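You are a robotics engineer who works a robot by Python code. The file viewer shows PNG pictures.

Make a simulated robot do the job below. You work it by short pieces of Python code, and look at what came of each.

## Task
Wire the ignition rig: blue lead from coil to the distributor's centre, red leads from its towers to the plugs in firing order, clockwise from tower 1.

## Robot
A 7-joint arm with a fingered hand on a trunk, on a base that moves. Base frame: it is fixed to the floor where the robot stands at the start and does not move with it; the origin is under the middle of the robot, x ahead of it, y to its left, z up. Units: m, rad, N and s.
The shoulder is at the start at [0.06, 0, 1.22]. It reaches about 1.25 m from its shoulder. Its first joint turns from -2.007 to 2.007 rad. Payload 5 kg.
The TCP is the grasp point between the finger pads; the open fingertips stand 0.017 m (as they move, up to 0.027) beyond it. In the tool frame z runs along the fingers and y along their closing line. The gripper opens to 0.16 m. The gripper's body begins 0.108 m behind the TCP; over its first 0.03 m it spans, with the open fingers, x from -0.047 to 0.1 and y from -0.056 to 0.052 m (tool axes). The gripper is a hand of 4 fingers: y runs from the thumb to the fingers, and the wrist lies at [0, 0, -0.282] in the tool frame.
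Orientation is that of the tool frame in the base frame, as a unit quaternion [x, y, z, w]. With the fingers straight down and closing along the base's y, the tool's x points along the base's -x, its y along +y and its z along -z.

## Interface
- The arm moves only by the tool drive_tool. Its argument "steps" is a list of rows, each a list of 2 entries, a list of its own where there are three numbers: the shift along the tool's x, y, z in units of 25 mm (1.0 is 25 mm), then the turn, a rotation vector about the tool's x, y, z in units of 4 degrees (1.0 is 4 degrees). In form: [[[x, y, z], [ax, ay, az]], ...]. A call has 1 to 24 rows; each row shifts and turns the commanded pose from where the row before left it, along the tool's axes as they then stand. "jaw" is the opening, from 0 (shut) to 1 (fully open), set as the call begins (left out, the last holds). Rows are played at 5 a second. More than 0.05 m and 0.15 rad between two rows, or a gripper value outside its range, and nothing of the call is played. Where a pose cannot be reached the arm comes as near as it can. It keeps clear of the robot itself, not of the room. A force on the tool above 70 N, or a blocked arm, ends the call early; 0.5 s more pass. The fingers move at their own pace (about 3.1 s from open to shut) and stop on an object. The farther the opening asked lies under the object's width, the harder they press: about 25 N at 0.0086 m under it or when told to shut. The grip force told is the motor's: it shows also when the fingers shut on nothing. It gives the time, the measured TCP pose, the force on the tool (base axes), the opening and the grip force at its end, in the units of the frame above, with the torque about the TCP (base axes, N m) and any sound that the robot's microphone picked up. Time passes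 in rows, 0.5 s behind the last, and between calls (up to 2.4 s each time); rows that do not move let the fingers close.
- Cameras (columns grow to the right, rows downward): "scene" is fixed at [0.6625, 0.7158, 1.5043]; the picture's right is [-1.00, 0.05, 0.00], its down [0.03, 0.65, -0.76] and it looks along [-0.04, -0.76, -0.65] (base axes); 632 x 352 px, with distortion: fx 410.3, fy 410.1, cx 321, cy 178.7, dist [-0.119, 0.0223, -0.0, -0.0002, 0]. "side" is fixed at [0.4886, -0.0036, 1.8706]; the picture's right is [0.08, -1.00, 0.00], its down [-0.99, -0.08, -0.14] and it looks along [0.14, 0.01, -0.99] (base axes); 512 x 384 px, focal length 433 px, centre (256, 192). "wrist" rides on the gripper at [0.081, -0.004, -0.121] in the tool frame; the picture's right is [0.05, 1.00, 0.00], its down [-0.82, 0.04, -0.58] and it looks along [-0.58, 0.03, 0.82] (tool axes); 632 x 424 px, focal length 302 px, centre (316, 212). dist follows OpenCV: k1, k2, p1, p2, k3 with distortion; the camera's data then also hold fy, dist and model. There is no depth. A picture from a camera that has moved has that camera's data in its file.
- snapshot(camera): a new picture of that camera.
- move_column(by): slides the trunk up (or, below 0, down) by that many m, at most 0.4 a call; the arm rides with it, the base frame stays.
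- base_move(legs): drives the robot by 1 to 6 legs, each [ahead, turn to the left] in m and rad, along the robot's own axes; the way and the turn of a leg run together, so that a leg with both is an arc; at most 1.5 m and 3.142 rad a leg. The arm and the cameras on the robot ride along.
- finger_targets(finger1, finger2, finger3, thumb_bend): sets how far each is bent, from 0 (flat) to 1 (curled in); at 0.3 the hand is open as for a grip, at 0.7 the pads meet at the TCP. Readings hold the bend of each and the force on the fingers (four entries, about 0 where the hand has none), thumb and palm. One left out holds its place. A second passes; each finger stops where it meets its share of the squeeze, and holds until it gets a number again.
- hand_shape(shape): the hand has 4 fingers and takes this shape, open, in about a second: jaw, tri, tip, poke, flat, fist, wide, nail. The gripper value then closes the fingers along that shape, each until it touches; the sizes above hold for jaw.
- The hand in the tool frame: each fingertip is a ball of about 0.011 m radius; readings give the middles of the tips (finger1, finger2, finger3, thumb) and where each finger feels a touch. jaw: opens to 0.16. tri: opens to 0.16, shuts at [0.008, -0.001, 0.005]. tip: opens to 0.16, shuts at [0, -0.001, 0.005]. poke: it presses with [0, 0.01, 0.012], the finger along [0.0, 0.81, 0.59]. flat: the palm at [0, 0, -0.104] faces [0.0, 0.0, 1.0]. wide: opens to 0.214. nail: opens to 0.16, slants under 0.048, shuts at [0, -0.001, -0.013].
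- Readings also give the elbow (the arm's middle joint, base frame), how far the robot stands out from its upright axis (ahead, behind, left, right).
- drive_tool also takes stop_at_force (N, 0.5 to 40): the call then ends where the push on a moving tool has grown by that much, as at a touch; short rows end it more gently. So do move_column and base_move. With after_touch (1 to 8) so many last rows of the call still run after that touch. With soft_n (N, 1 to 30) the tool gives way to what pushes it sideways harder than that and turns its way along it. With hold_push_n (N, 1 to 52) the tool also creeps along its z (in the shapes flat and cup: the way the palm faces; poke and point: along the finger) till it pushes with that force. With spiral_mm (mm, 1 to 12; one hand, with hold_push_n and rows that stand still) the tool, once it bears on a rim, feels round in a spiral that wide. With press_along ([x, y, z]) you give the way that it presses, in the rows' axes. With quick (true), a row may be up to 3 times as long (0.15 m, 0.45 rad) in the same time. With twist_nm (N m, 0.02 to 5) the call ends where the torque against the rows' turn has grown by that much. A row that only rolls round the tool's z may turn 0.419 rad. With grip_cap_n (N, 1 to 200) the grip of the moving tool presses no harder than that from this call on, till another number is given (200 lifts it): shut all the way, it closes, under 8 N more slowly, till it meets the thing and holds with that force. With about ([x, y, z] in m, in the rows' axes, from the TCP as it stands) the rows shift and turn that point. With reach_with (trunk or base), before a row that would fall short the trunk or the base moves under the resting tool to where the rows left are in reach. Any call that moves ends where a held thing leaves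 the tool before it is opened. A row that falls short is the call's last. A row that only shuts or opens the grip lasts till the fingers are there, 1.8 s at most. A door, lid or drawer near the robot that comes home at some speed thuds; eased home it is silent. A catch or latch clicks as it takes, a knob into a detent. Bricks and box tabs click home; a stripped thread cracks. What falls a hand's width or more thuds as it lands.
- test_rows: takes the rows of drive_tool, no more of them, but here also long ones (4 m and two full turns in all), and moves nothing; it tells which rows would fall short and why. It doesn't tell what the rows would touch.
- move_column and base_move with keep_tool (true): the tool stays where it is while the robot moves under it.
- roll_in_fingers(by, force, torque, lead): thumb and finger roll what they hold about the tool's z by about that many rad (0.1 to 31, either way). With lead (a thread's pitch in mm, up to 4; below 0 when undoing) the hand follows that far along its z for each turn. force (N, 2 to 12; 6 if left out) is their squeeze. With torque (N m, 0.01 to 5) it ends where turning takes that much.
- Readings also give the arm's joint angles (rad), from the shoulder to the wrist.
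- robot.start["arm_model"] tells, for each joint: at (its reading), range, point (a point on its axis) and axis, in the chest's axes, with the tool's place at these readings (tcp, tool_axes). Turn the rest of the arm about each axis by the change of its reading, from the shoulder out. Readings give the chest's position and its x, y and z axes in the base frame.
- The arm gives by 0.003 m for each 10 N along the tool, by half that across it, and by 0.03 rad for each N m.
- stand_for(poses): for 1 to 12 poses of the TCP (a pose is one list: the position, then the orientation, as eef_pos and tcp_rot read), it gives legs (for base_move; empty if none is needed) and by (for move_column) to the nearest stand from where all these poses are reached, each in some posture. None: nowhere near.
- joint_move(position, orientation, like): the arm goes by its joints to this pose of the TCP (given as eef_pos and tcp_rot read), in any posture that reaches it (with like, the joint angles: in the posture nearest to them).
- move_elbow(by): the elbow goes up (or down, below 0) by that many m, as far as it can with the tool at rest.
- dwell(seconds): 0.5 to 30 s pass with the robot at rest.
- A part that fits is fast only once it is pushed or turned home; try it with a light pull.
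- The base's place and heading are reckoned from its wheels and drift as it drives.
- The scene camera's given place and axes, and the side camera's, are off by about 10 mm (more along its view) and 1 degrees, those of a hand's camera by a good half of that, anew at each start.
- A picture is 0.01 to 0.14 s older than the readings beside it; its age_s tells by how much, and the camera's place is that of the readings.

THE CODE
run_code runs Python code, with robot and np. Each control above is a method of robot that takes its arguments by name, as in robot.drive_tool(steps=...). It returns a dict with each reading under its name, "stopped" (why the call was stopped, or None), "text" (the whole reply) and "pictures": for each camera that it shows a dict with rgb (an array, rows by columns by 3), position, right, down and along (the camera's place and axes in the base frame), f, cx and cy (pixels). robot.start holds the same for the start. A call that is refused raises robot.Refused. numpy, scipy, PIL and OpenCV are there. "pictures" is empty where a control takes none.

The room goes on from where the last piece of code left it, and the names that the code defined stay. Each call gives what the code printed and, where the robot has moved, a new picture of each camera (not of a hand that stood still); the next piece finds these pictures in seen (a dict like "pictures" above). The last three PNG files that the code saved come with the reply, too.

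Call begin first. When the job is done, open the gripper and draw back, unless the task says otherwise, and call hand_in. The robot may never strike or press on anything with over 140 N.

Request:
begin()

```text
The code runs in /workdir/runs/start0.
clock: 0.0
eef_pos: [0.5772, -0.274, 1.1301]
tcp_rot: [0.0, 1.0, 0.001, 0.0]
contact_force: [-0.4, 0.2, -0.2]
ft_torque: [0.0, -0.02, 0.0]
opening: 0.1597
finger_force: 0.0
shape: jaw
bend: [0.3, 0.3, 0.3, 0.3]
finger forces: [0.0, 0.0, 0.0, 0.1, 0.0, 0.1]
fingertips: [[0.0291, 0.0894, 0.0075], [0.0003, 0.0894, 0.0065], [-0.0293, 0.0901, 0.007], [-0.0005, -0.0924, 0.0041]]
joint angles: [0.845, 0.363, 0.431, 1.937, -0.194, 0.88, -1.885]
elbow: [0.2172, -0.1514, 1.6747]
trunk travel left (down, up): [-0.575, 0.415]
robot x, y, heading: [0.0003, -0.0031, 0.005]
stands out: [0.641, 0.31, 0.35, 0.382]
chest position: [0.0005, -0.0015, 1.2207]
chest axes: [[1.0, 0.0, -0.0001], [0.0, 1.0, 0.0001], [0.0001, -0.0001, 1.0]]
at 0 s; pictures: scene, wrist, side
```

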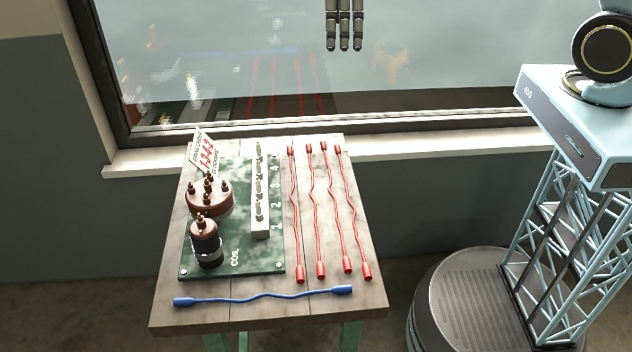

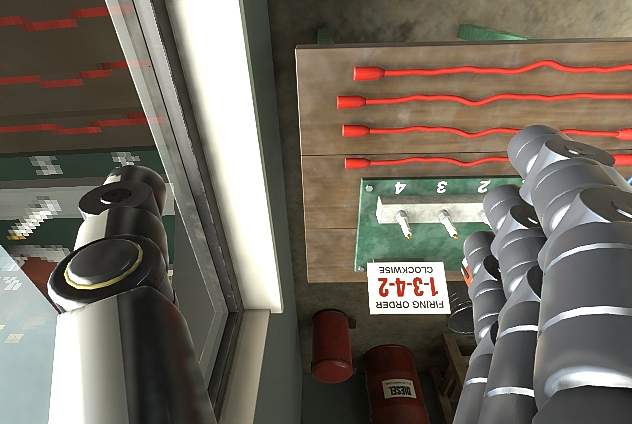

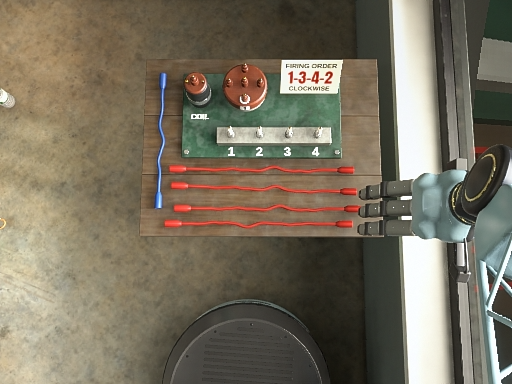

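```python
from PIL import Image
import cv2, json
print(robot.start.keys())
for k,v in robot.start.items():
    if k not in('pictures','text'): print(k,v)
P=robot.start['pictures']
for c,p in P.items():
    print(c,{k:v for k,v in p.items() if k!='rgb'})
def crop(p,box,s,name):
    im=Image.fromarray(p['rgb']).crop(box); im=im.resize((int(im.width*s),int(im.height*s)),Image.BICUBIC); im.save(name)
crop(P['side'],(130,40,400,250),5,'a.png')
crop(P['scene'],(140,115,400,345),5,'b.png')
crop(P['wrist'],(290,30,632,330),4,'c.png')
```

```text
dict_keys(['stopped', 'text', 'clock', 'eef_pos', 'tcp_rot', 'contact_force', 'ft_torque', 'opening', 'finger_force', 'shape', 'bend', 'finger forces', 'fingertips', 'joint angles', 'elbow', 'trunk travel left (down, up)', 'robot x, y, heading', 'stands out', 'chest position', 'chest axes', 'pictures', 'arm_model'])
stopped None
clock 0.0
eef_pos [0.5772, -0.274, 1.1301]
tcp_rot [0.0, 1.0, 0.001, 0.0]
contact_force [-0.4, 0.2, -0.2]
ft_torque [0.0, -0.02, 0.0]
opening 0.1597
finger_force 0.0
shape jaw
bend [0.3, 0.3, 0.3, 0.3]
finger forces [0.0, 0.0, 0.0, 0.1, 0.0, 0.1]
fingertips [[0.0291, 0.0894, 0.0075], [0.0003, 0.0894, 0.0065], [-0.0293, 0.0901, 0.007], [-0.0005, -0.0924, 0.0041]]
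joint angles [0.845, 0.363, 0.431, 1.937, -0.194, 0.88, -1.885]
elbow [0.2172, -0.1514, 1.6747]
trunk travel left (down, up) [-0.575, 0.415]
robot x, y, heading [0.0003, -0.0031, 0.005]
stands out [0.641, 0.31, 0.35, 0.382]
chest position [0.0005, -0.0015, 1.2207]
chest axes [[1.0, 0.0, -0.0001], [0.0, 1.0, 0.0001], [0.0001, -0.0001, 1.0]]
arm_model {'at': [0.84456, 0.36355, 0.43092, 1.93784, -0.19408, 0.88, -1.88496], 'range': [[-1.95477, 1.95477], [-0.31416, 2.70526], [-2.56563, 2.56563], [0.03491, 2.56563], [-2.86234, 2.86234], [-2.00713, 2.00713], [-3.00197, 3.00197]], 'point': [[0.0599, 0.0001, -0.0999], [0.0599, 0.0001, 0.0001], [0.0953, -0.0398, 0.1401], [0.2157, -0.1481, 0.4527], [0.3469, -0.1995, 0.3914], [0.5766, -0.2741, 0.1918], [0.5766, -0.2741, 0.1218]], 'axis': [[0.0001, -0.0001, -1.0], [0.7476, 0.6641, 0.0], [0.2361, -0.2659, 0.9346], [0.4199, 0.8953, 0.1486], [0.7331, -0.2382, -0.637], [0.3089, 0.9511, -0.0001], [0.0001, -0.0001, -1.0]], 'slides': [False, False, False, False, False, False, False], 'tcp': [0.5766, -0.2741, -0.0899], 'tool_axes': [[-1.0, 0.0, -0.0001], [0.0, 1.0, -0.0001], [0.0001, -0.0001, -1.0]]}
scene {'position': array([0.6625, 0.7158, 1.5043]), 'right': array([-0.9989,  0.0471,  0.    ]), 'down': array([ 0.0306,  0.6486, -0.7605]), 'along': array([-0.0359, -0.7597, -0.6493]), 'f': 410.3, 'cx': 321.0, 'cy': 178.7, 'fy': 410.1, 'dist': array([-0.119 ,  0.0223, -0.    , -0.0002,  0.    ]), 'model': 'radial', 'age_s': 0.078}
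wrist {'position': array([ 0.4949, -0.2769,  1.2518]), 'right': array([-5.230e-02,  9.987e-01,  2.000e-04]), 'down': array([0.8155, 0.0426, 0.5771]), 'along': array([ 0.5764,  0.0304, -0.8166]), 'f': 301.6, 'cx': 316.0, 'cy': 212.0, 'age_s': 0.093}
side {'position': array([ 0.4886, -0.0036,  1.8706]), 'right': array([ 0.0796, -0.9968,  0.    ]), 'down': array([-0.9868, -0.0788, -0.1415]), 'along': array([ 0.1411,  0.0113, -0.9899]), 'f': 433.2, 'cx': 256.0, 'cy': 192.0, 'age_s': 0.074}
at 0 s; pictures: a.png, b.png, c.png
```

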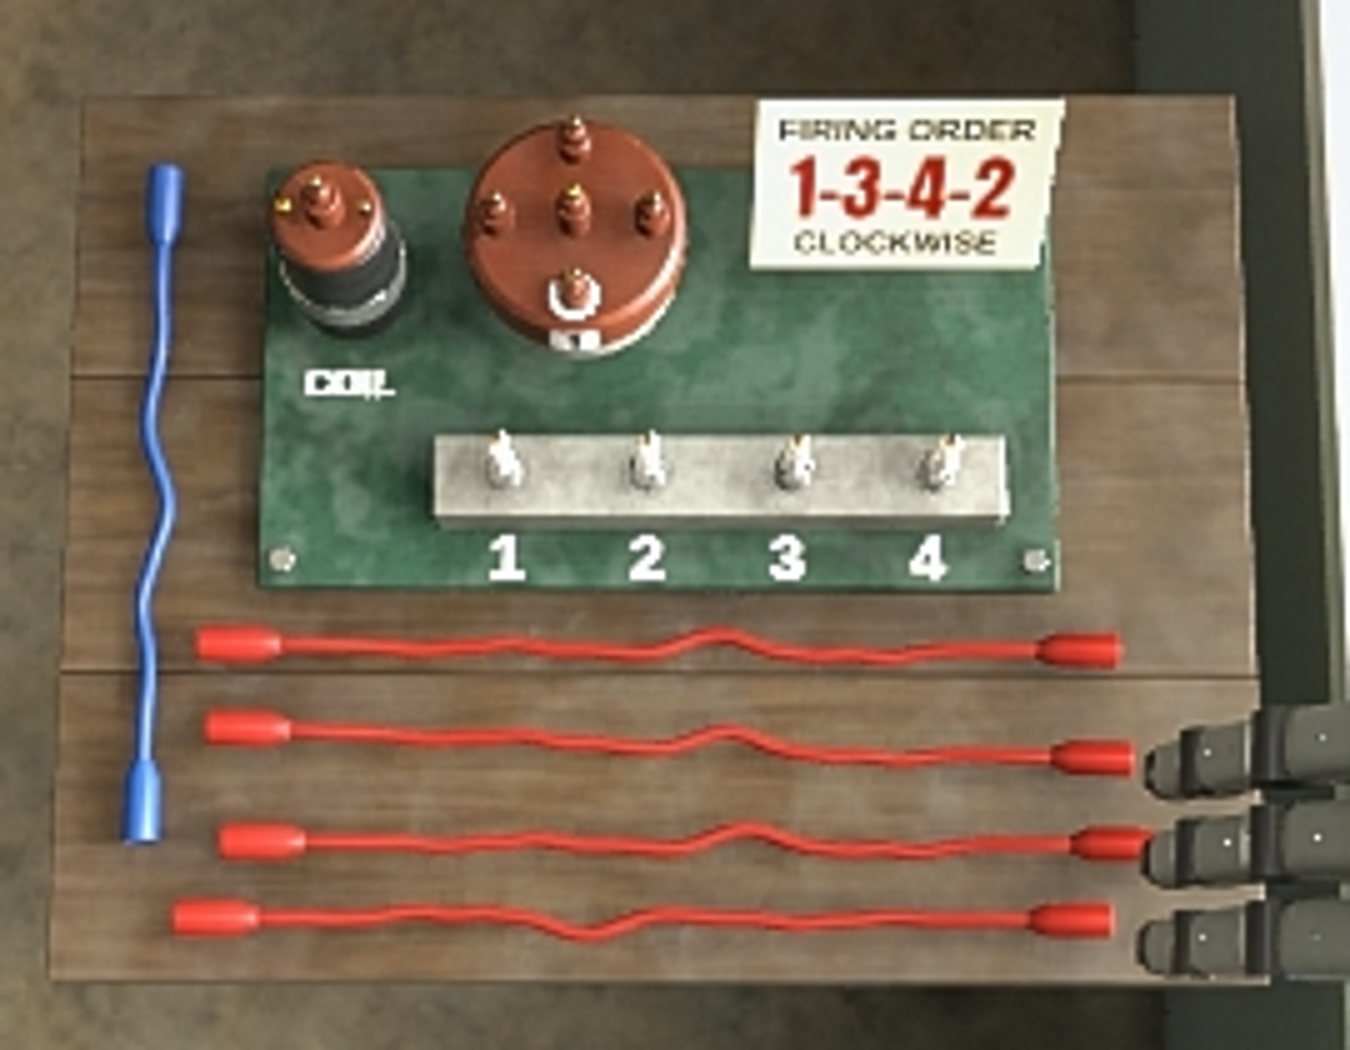

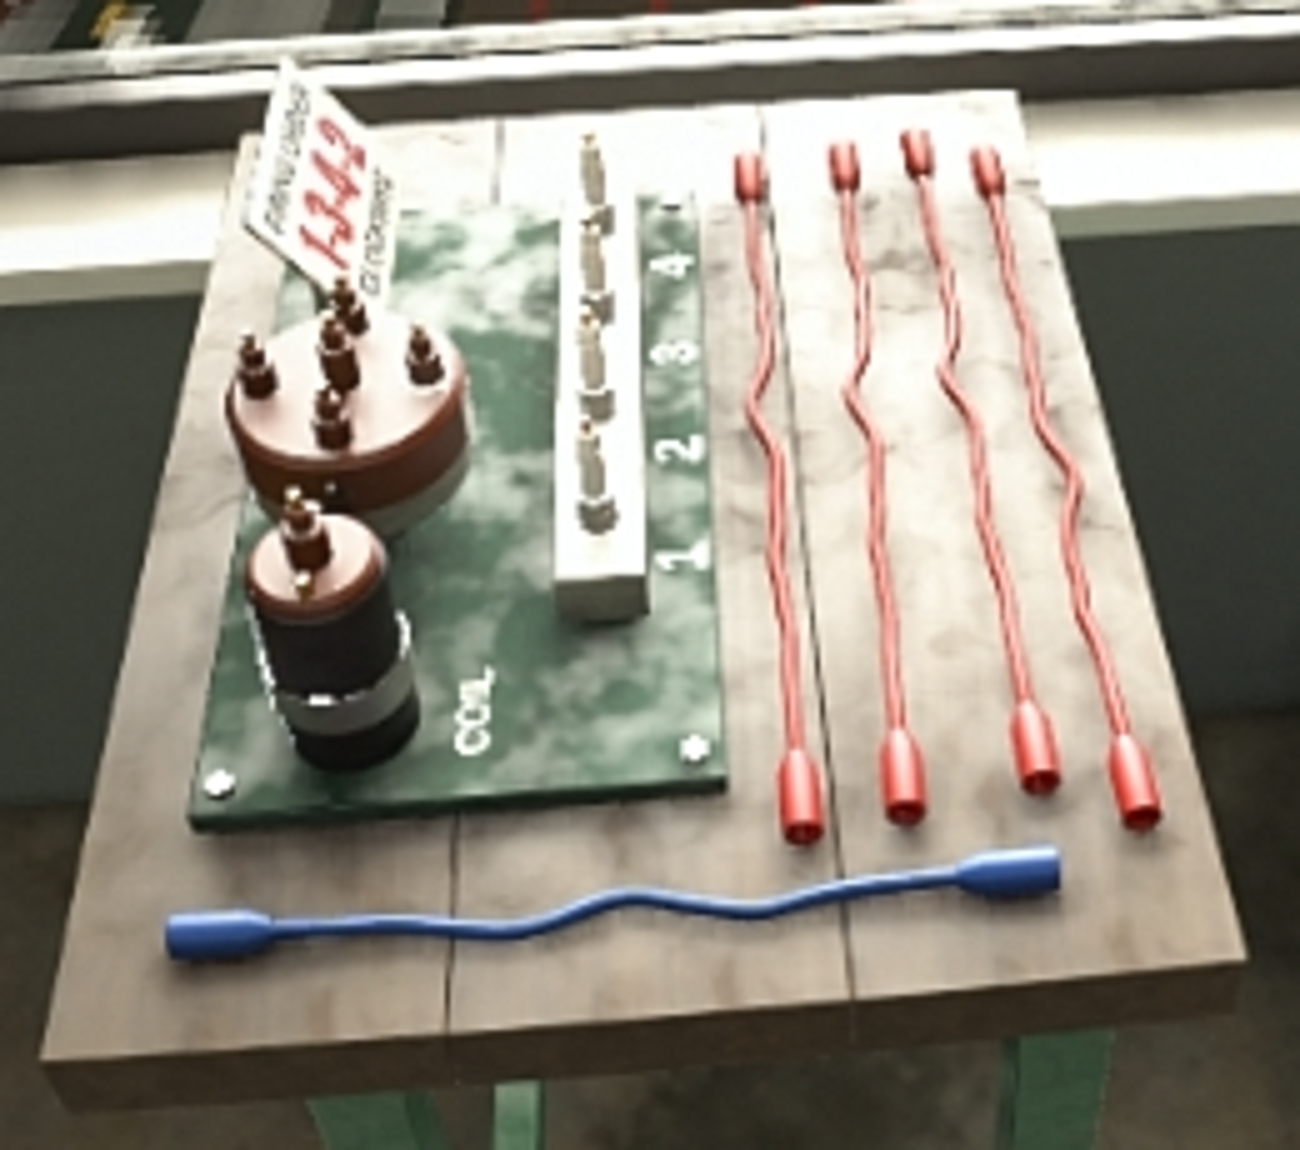

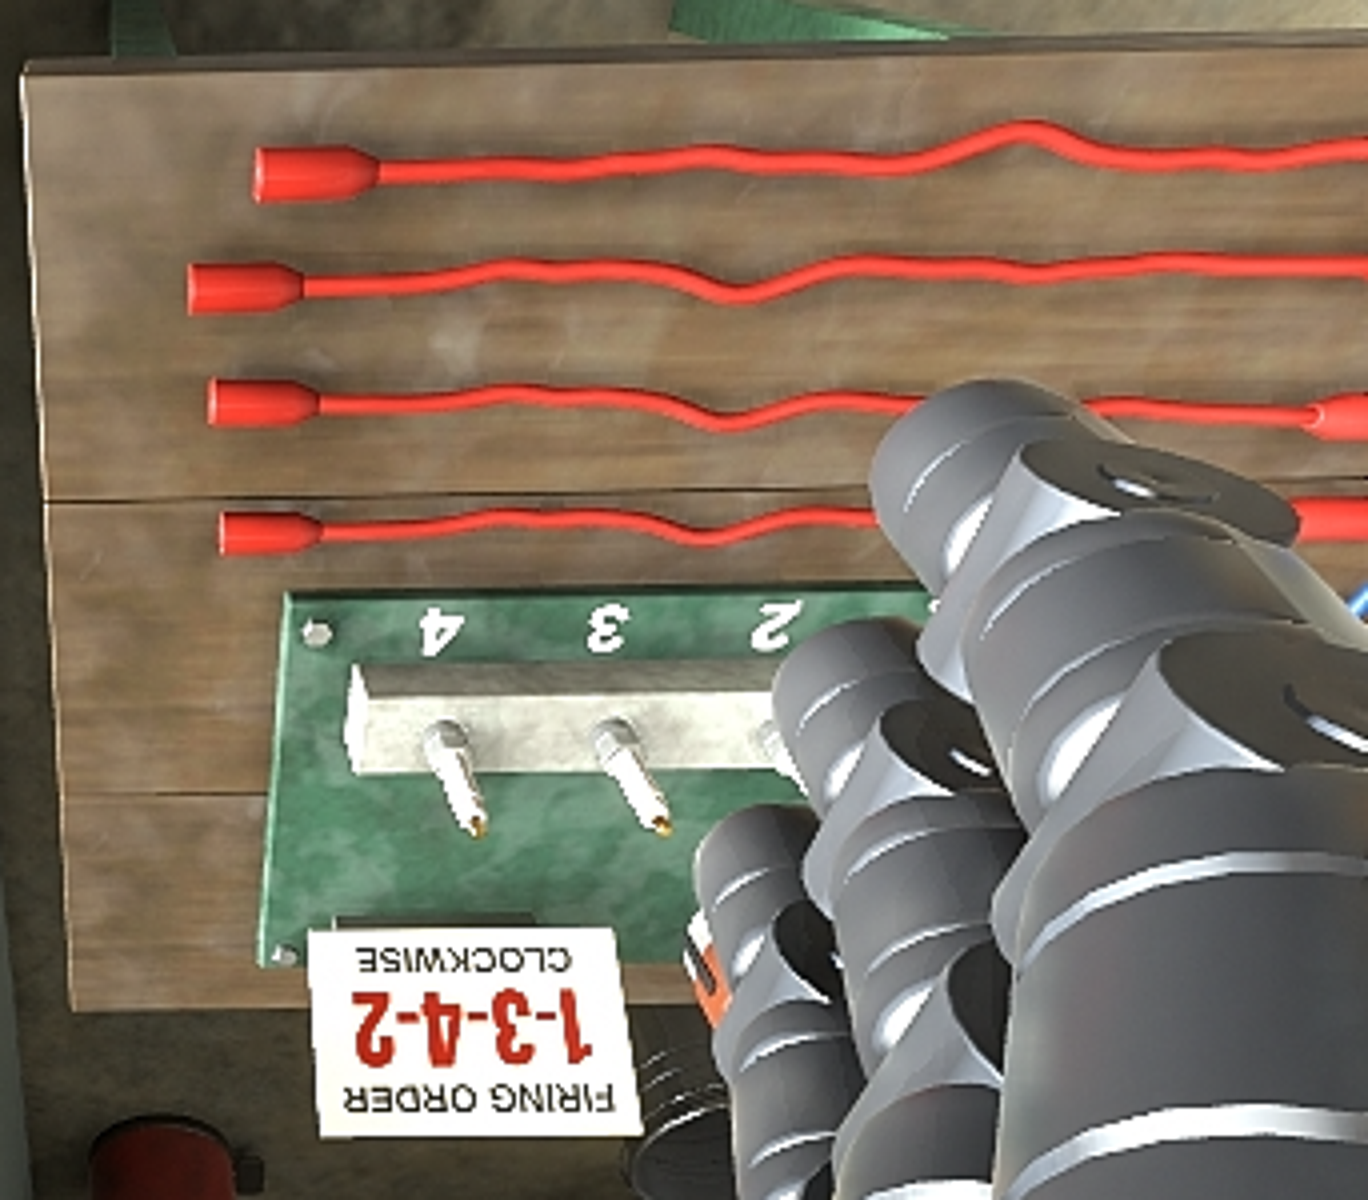

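```python
from scipy.spatial.transform import Rotation as Rot
from scipy.optimize import least_squares
np.set_printoptions(precision=4,suppress=True,linewidth=150)
def ray(p,u,v):
    f=p['f']; fy=p.get('fy',f)
    x=(u-p['cx'])/f; y=(v-p['cy'])/fy
    if 'dist' in p and p['dist'] is not None:
        K=np.array([[f,0,p['cx']],[0,fy,p['cy']],[0,0,1]])
        x,y=cv2.undistortPoints(np.array([[[u,v]]],float),K,np.array(p['dist'],float))[0,0]
    d=np.array(p['along'])+x*np.array(p['right'])+y*np.array(p['down'])
    return np.array(p['position']),d/np.linalg.norm(d)
def proj(p,X):
    X=np.atleast_2d(X)-np.array(p['position'])
    z=X@np.array(p['along']); x=X@np.array(p['right'])/z; y=X@np.array(p['down'])/z
    if 'dist' in p and p['dist'] is not None:
        k=p['dist']; r2=x*x+y*y; s=1+k[0]*r2+k[1]*r2*r2
        x,y=x*s+2*k[2]*x*y+k[3]*(r2+2*x*x),y*s+k[2]*(r2+2*y*y)+2*k[3]*x*y
    return np.c_[p['cx']+p['f']*x,p['cy']+p.get('fy',p['f'])*y].squeeze()
def tri(rays):
    A=np.zeros((3,3));b=np.zeros(3)
    for o,d in rays:
        M=np.eye(3)-np.outer(d,d);A+=M;b+=M@o
    X=np.linalg.solve(A,b)
    return X,[np.linalg.norm(np.cross(X-o,d)) for o,d in rays]
def onz(p,u,v,z):
    o,d=ray(p,u,v); return o+d*(z-o[2])/d[2]
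A=lambda u,v:(130+u/5,40+v/5); B=lambda u,v:(140+u/5,115+v/5)
pts={'coil':((317,183),(292,492)),'C':((574,190),(333,315)),'T1':((576,274),(420,328)),'TL':((492,197),(331,388)),'TF':((575,121),(249,338)),'TR':((655,195),(343,281)),
'P1':((501,435),(585,425)),'P2':((652,435),(587,318)),'P3':((802,438),(588,222)),'P4':((954,438),(588,137)),
'tabNL':((50,979),(1245,960)),'tabFL':((83,98),(42,1060)),'tabFR':((1235,96),(243,135)),'tabNR':((1270,982),(1016,91)),
'r1L':((197,643),(802,830)),'r1R':((1122,651),(748,160)),'r4L':((173,917),(1140,815)),'r4R':((1112,920),(985,153)),'bF':((165,165),(167,937)),'bN':((141,840),(1060,868))}
for k,(a,b) in pts.items():
    X,e=tri([ray(P['side'],*A(*a)),ray(P['scene'],*B(*b))]); print(k,X,np.round(e,4))
```

```text
coil [0.8669 0.1657 0.9567] [0.0015 0.0015]
C [0.8733 0.0523 0.9492] [0.0008 0.0008]
T1 [0.8387 0.0488 0.9376] [0.0009 0.0009]
TL [0.87   0.0893 0.9413] [0.0012 0.0012]
TF [0.9102 0.0551 0.9402] [0.0005 0.0005]
TR [0.8775 0.0163 0.9387] [0.0016 0.0016]
P1 [0.77   0.0786 0.9063] [0.0016 0.0016]
P2 [0.7745 0.0095 0.9075] [0.0023 0.0023]
P3 [ 0.7785 -0.0591  0.9091] [0.002 0.002]
P4 [ 0.7836 -0.1284  0.9095] [0.0022 0.0022]
tabNL [0.5095 0.2845 0.8005] [0.0005 0.0005]
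tabFL [0.9649 0.3182 0.8106] [0.0029 0.0029]
tabFR [ 1.0058 -0.2741  0.8161] [0.0016 0.0016]
tabNR [ 0.5514 -0.3114  0.8059] [0.0046 0.0046]
r1L [0.6803 0.2266 0.8178] [0.0004 0.0004]
r1R [ 0.7094 -0.229   0.8194] [0.0025 0.0025]
r4L [0.5441 0.2242 0.8155] [0.0002 0.0002]
r4R [ 0.5756 -0.2304  0.8187] [0.0034 0.0034]
bF [0.9268 0.2696 0.8186] [0.0011 0.0011]
bN [0.5796 0.2451 0.8116] [0.0013 0.0013]
at 0 s; pictures: none, as the robot has not moved
```

```python
S={'r':robot.start}
LOG=[]
def upd(r):
    S['r']=r; return r
def pose():
    r=S['r']; return np.array(r['eef_pos'],float),Rot.from_quat(r['tcp_rot']).as_matrix()
def brief(r=None):
    r=r or S['r']
    print('pos',r['eef_pos'],'q',r['tcp_rot'],'F',r['contact_force'],'T',r['ft_torque'],'open',r['opening'],'ff',r['finger_force'],'stop',r['stopped'],'t',r['clock'])
def rows_to(p0,R0,p1,R1,step=0.03,ang=0.12,nmin=1):
    rv=Rot.from_matrix(R0.T@R1).as_rotvec()
    n=int(max(nmin,np.ceil(np.linalg.norm(p1-p0)/step),np.ceil(np.linalg.norm(rv)/ang)))
    rows=[];R=R0.copy()
    for i in range(n):
        d=R.T@((p1-p0)/n)
        rows.append([list(map(float,d/0.025)),list(map(float,rv/n/np.radians(4)))])
        R=R@Rot.from_rotvec(rv/n).as_matrix()
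    return rows
Z=[[0,0,0],[0,0,0]]
def go(p1,R1=None,step=0.03,ang=0.12,quiet=False,**kw):
    p0,R0=pose(); p1=np.array(p1,float)
    if R1 is None:R1=R0
    rows=rows_to(p0,R0,p1,R1,step,ang)
    for i in range(0,len(rows),24):
        r=upd(robot.drive_tool(steps=rows[i:i+24],**kw))
        if r['stopped']: break
    if not quiet:
        brief(r); p,R=pose(); print('  err mm',(p-p1)*1000,'deg',np.degrees(Rot.from_matrix(R@R1.T).as_rotvec()).round(2))
    return r
R_down=np.array([[-1,0,0],[0,1,0],[0,0,-1.]])
r=go([0.66,0.0,1.15],R_down)
print(r['text'])
for sh in ['tri','nail','tip']:
    r=upd(robot.hand_shape(shape=sh)); print(sh,r['bend'],r['fingertips'],r['opening'])
```

```text
pos [0.6602, -0.0008, 1.1492] q [0.0, 1.0, 0.0, -0.001] F [-0.1, -0.2, 0.0] T [0.0, 0.01, -0.01] open 0.1597 ff 0.0 stop None t 2.5
  err mm [ 0.2 -0.8 -0.8] deg [0.   0.11 0.  ]
clock: 2.5
eef_pos: [0.6602, -0.0008, 1.1492]
tcp_rot: [0.0, 1.0, 0.0, -0.001]
contact_force: [-0.1, -0.2, 0.0]
ft_torque: [0.0, 0.01, -0.01]
opening: 0.1597
finger_force: 0.0
shape: jaw
bend: [0.3, 0.3, 0.3, 0.3]
finger forces: [0.0, 0.0, 0.0, 0.0, 0.1, 0.0]
fingertips: [[0.0298, 0.0902, 0.0064], [-0.0001, 0.0901, 0.0061], [-0.0298, 0.0898, 0.0062], [-0.0005, -0.0924, 0.0041]]
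joint angles: [0.414, 0.379, 0.51, 1.88, -0.229, 0.941, -1.368]
elbow: [0.2692, -0.0689, 1.6713]
joints allow a turn about the tool's z of: [5.585, -2.443]
trunk travel left (down, up): [-0.575, 0.415]
robot x, y, heading: [0.0003, -0.0031, 0.005]
stands out: [0.72, 0.31, 0.35, 0.35]
chest position: [0.0004, -0.0015, 1.2207]
chest axes: [[1.0, -0.0001, 0.0], [0.0001, 1.0, 0.0001], [0.0, -0.0001, 1.0]]
tri [0.3, 0.3, 0.01, 0.28] [[0.0298, 0.0902, 0.0064], [-0.0001, 0.0901, 0.0061], [-0.03, 0.1239, -0.0138], [0.0, -0.0928, 0.0037]] 0.1597
nail [0.01, 0.3, 0.02, 0.3] [[0.0299, 0.1239, -0.0145], [-0.0001, 0.0901, 0.0061], [-0.03, 0.1217, -0.0131], [0.0, -0.0928, 0.0037]] 0.1597
tip [0.02, 0.3, 0.03, 0.3] [[0.0303, 0.1215, -0.0131], [-0.0001, 0.0901, 0.0061], [-0.0304, 0.1215, -0.0113], [0.0, -0.0928, 0.0037]] 0.1597
at 5 s; pictures: scene, wrist, side
```

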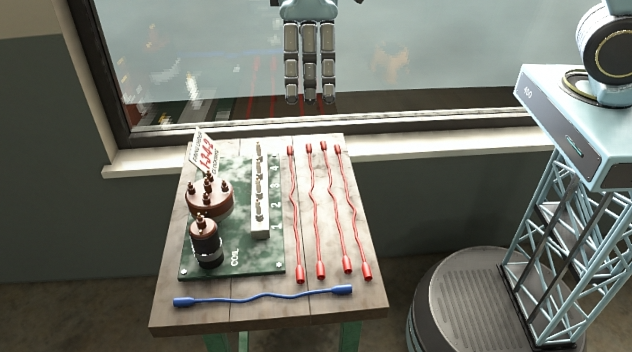

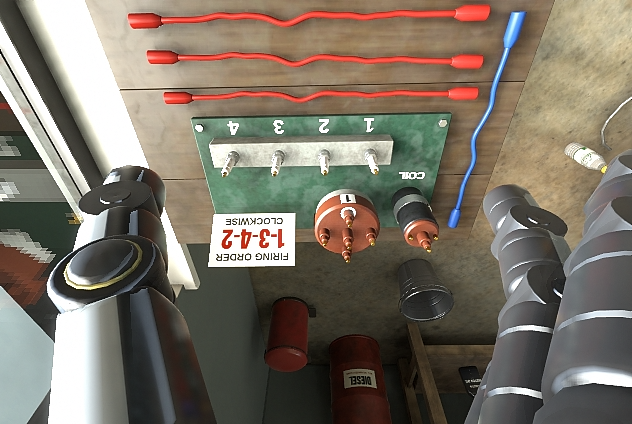

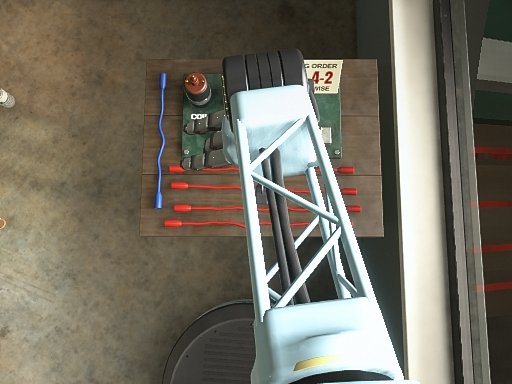

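```python
V=[]
def grab(tag=''):
    r=robot.snapshot(camera='wrist')
    p=dict(r['pictures']['wrist']); 
    if 'eef_pos' in r: upd(r)
    p['tp'],p['tR']=pose(); p['tag']=tag
    V.append(p); return p
def Rz(a): return Rot.from_euler('z',a,degrees=True).as_matrix()
def Ry(a): return Rot.from_euler('y',a,degrees=True).as_matrix()
def Rx(a): return Rot.from_euler('x',a,degrees=True).as_matrix()
def ori(yaw,tilt):
    # tilt>0: fingers lean toward the heading (camera below/behind); yaw 0: heading +x
    return Rz(yaw)@Ry(-tilt)@R_down
print(ori(0,45))
r=robot.snapshot(camera='wrist'); print(r.keys()); print(r['text'])
grab('v0')
go([0.77,0.05,1.06],ori(0,0)); robot.dwell(seconds=0.5); grab('v1')
go([0.80,0.05,1.03],ori(0,30)); robot.dwell(seconds=0.5); grab('v2')
for i in (1,2): Image.fromarray(V[i]['rgb']).resize((1264,848),Image.BICUBIC).save(f'v{i}.png')
```

```text
[[-0.7071  0.      0.7071]
 [ 0.      1.      0.    ]
 [-0.7071  0.     -0.7071]]
dict_keys(['stopped', 'text', 'taken', 'pictures'])
taken
pos [0.7691, 0.0509, 1.0588] q [0.0, 1.0, -0.001, -0.002] F [0.0, 0.0, 0.3] T [0.03, -0.05, 0.02] open 0.1597 ff 0.1 stop None t 6.9
  err mm [-0.9  0.9 -1.2] deg [-0.11  0.23  0.  ]
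pos [0.8014, 0.0489, 1.0304] q [0.002, 0.965, 0.002, 0.262] F [0.7, 0.3, 0.1] T [0.01, 0.01, -0.03] open 0.1597 ff 0.1 stop None t 8.8
  err mm [ 1.4 -1.1  0.4] deg [ 0.28 -0.38 -0.16]
at 9 s; pictures: scene, wrist, side, v1.png, v2.png
```

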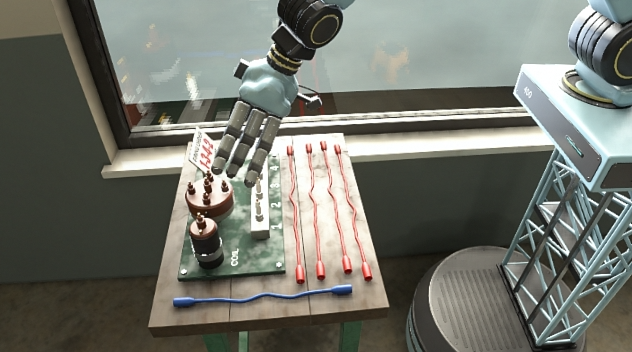

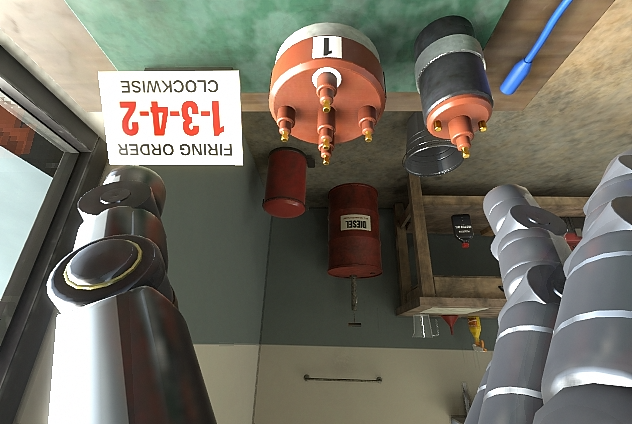

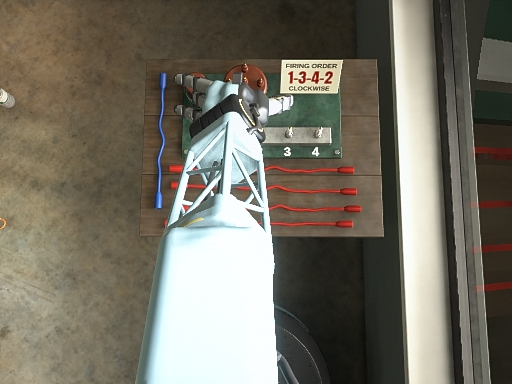

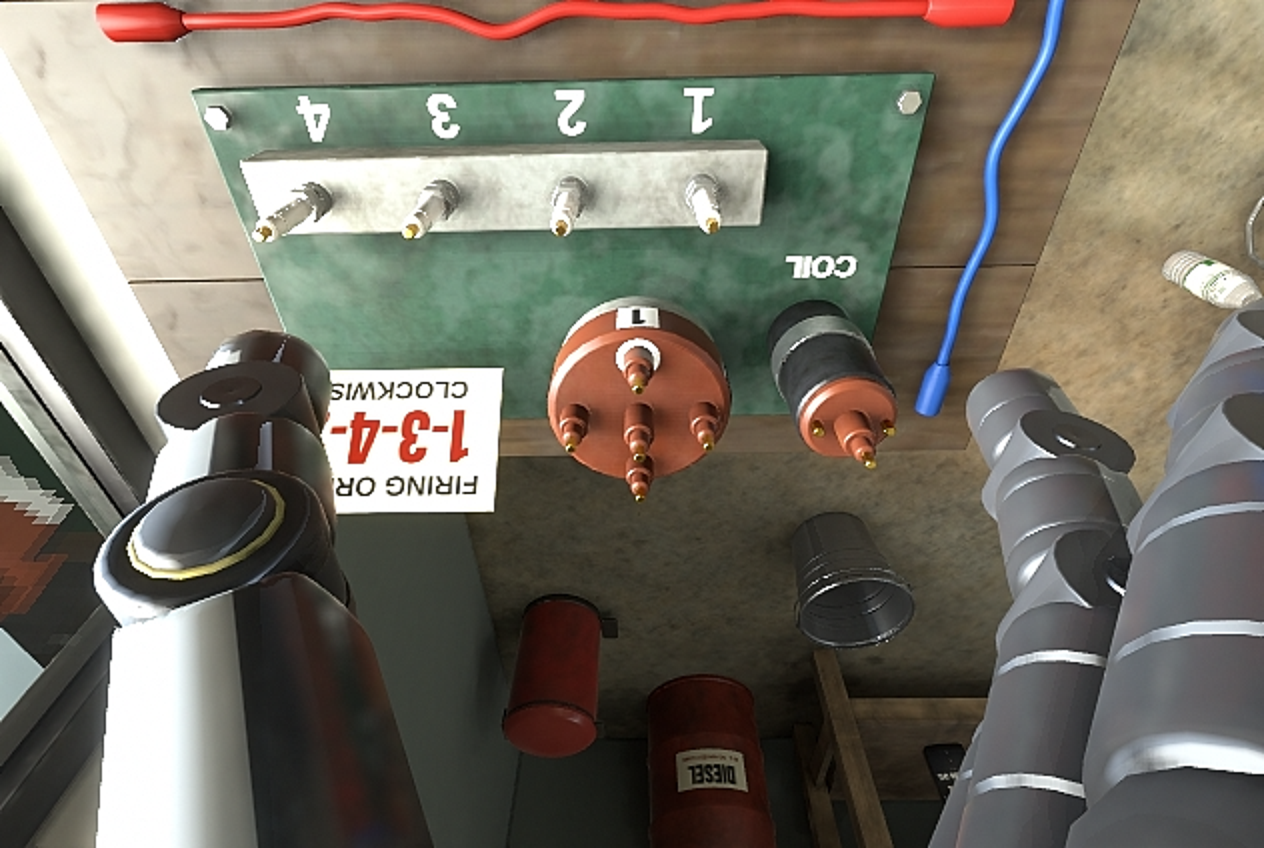

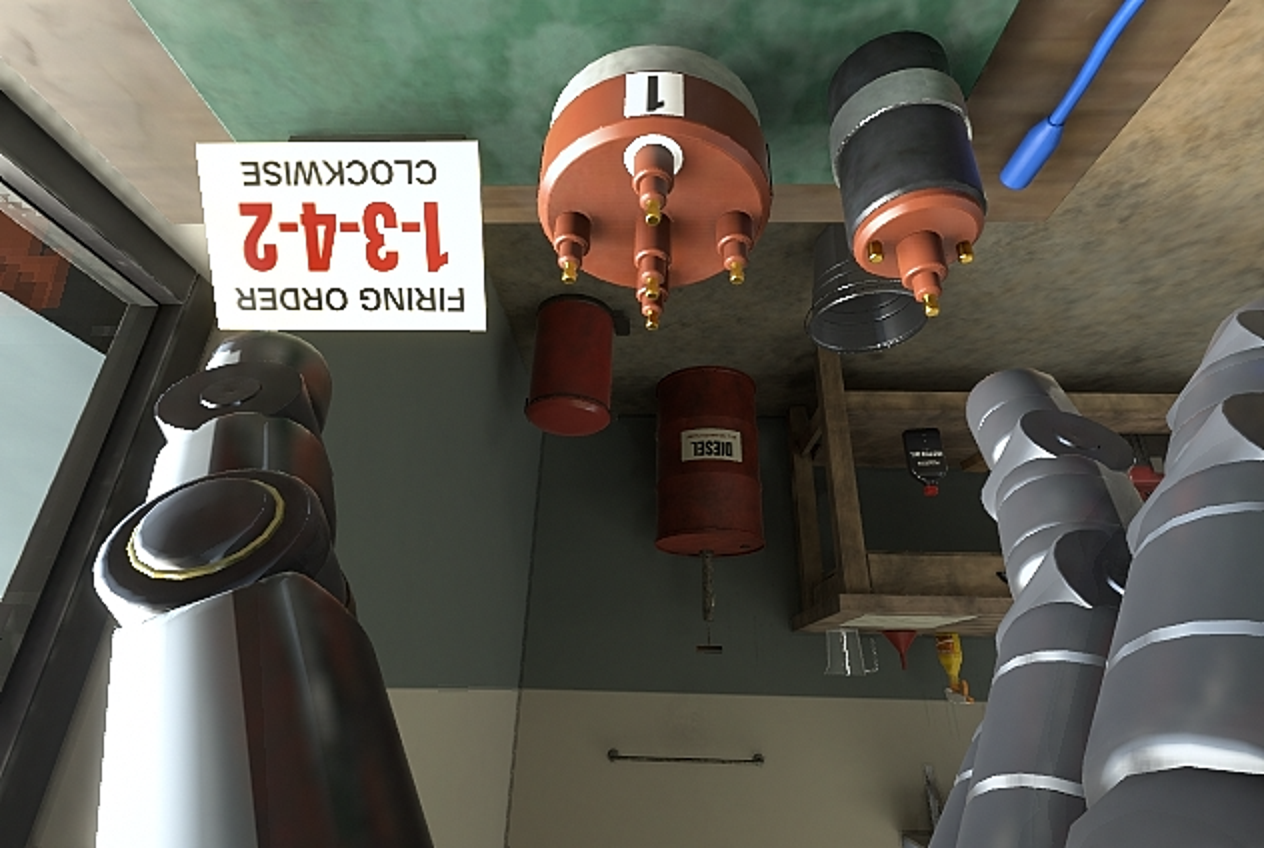

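```python
def grab(tag='',dw=0.5):
    if dw: upd(robot.dwell(seconds=dw))
    r=robot.snapshot(camera='wrist')
    p=dict(r['pictures']['wrist']); 
    p['tp'],p['tR']=pose(); p['tag']=tag
    V.append(p); return p
def camR(p): return np.c_[p['right'],p['down'],p['along']]
grab('v2b')
go([0.72,0.03,1.00],ori(0,15)); grab('v3')
go([0.74,0.02,1.06],ori(0,10))
go([0.80,0.06,1.06],ori(-50,10)); grab('v4')
go([0.80,0.06,1.06],ori(-90,5)); grab('v5')
go([0.78,0.03,1.07],ori(0,5));
go([0.80,0.03,1.07],ori(50,5)); grab('v6')
for p in V:
    print(p['tag'],p['tR'].T@(p['position']-p['tp']),(p['tR'].T@camR(p)).T.ravel())
for i in (4,5,6): Image.fromarray(V[i]['rgb']).resize((1264,848),Image.BICUBIC).save(f'v{i}.png')
```

```text
pos [0.72, 0.0303, 1.0008] q [0.0, 0.992, -0.002, 0.13] F [0.0, -0.2, -1.1] T [0.02, -0.02, -0.04] open 0.1597 ff 0.1 stop None t 11.0
  err mm [0.  0.3 0.8] deg [-0.23  0.07 -0.03]
pos [0.7397, 0.0205, 1.0605] q [0.001, 0.996, 0.0, 0.087] F [-0.2, 0.3, -0.1] T [-0.07, -0.02, 0.0] open 0.1597 ff 0.0 stop None t 12.6
  err mm [-0.3  0.5  0.5] deg [ 0.01  0.02 -0.11]
pos [0.8003, 0.0598, 1.0592] q [0.419, 0.904, -0.038, 0.076] F [0.5, 0.4, 0.1] T [0.02, 0.04, 0.02] open 0.1597 ff 0.1 stop None t 14.7
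  err mm [ 0.3 -0.2 -0.8] deg [0.01 0.38 0.24]
pos [0.8009, 0.0605, 1.0594] q [0.709, 0.704, -0.029, 0.033] F [0.6, -0.2, 0.4] T [0.02, 0.01, -0.02] open 0.1597 ff 0.0 stop None t 16.7
  err mm [ 0.9  0.5 -0.6] deg [-0.02 -0.34 -0.39]
pos [0.7788, 0.0301, 1.0705] q [0.001, 0.999, 0.001, 0.042] F [-0.8, -0.1, 0.1] T [-0.01, 0.0, 0.0] open 0.1597 ff 0.1 stop None t 20.5
  err mm [-1.2  0.1  0.5] deg [ 0.12  0.19 -0.11]
pos [0.7999, 0.0291, 1.069] q [-0.423, 0.905, 0.017, 0.039] F [-0.2, 0.5, -0.3] T [-0.01, 0.04, -0.04] open 0.1597 ff 0.1 stop None t 22.6
  err mm [-0.1 -0.9 -1. ] deg [-0.18 -0.02  0.1 ]
v0 [ 0.0822 -0.002  -0.1198] [ 0.0522  0.9987  0.0013 -0.8149  0.0435 -0.5781 -0.5773  0.0292  0.816 ]
v1 [ 0.0825 -0.0046 -0.1209] [ 0.0509  0.9987 -0.0013 -0.8131  0.0407 -0.5806 -0.5799  0.0306  0.8141]
v2 [ 0.0829 -0.0023 -0.1211] [ 0.0558  0.9984  0.0019 -0.8153  0.0466 -0.5772 -0.5763  0.0307  0.8167]
v2b [ 0.0817 -0.0018 -0.1205] [ 0.0515  0.9987  0.0014 -0.8155  0.0428 -0.5772 -0.5764  0.0287  0.8167]
v3 [ 0.0805 -0.003  -0.1198] [ 0.0511  0.9987 -0.0024 -0.8161  0.0404 -0.5765 -0.5758  0.0315  0.817 ]
v4 [ 0.0814 -0.0043 -0.1209] [ 0.0521  0.9987  0.0004 -0.8155  0.0427 -0.577  -0.5762  0.0297  0.8167]
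v5 [ 0.0818 -0.0054 -0.1205] [ 0.0535  0.9986  0.0005 -0.8154  0.0439 -0.5773 -0.5764  0.0305  0.8165]
v6 [ 0.0799 -0.002  -0.1211] [ 0.0516  0.9987  0.0017 -0.8149  0.0431 -0.5781 -0.5773  0.0284  0.816 ]
at 23 s; pictures: scene, wrist, side, v4.png, v5.png, v6.png
```

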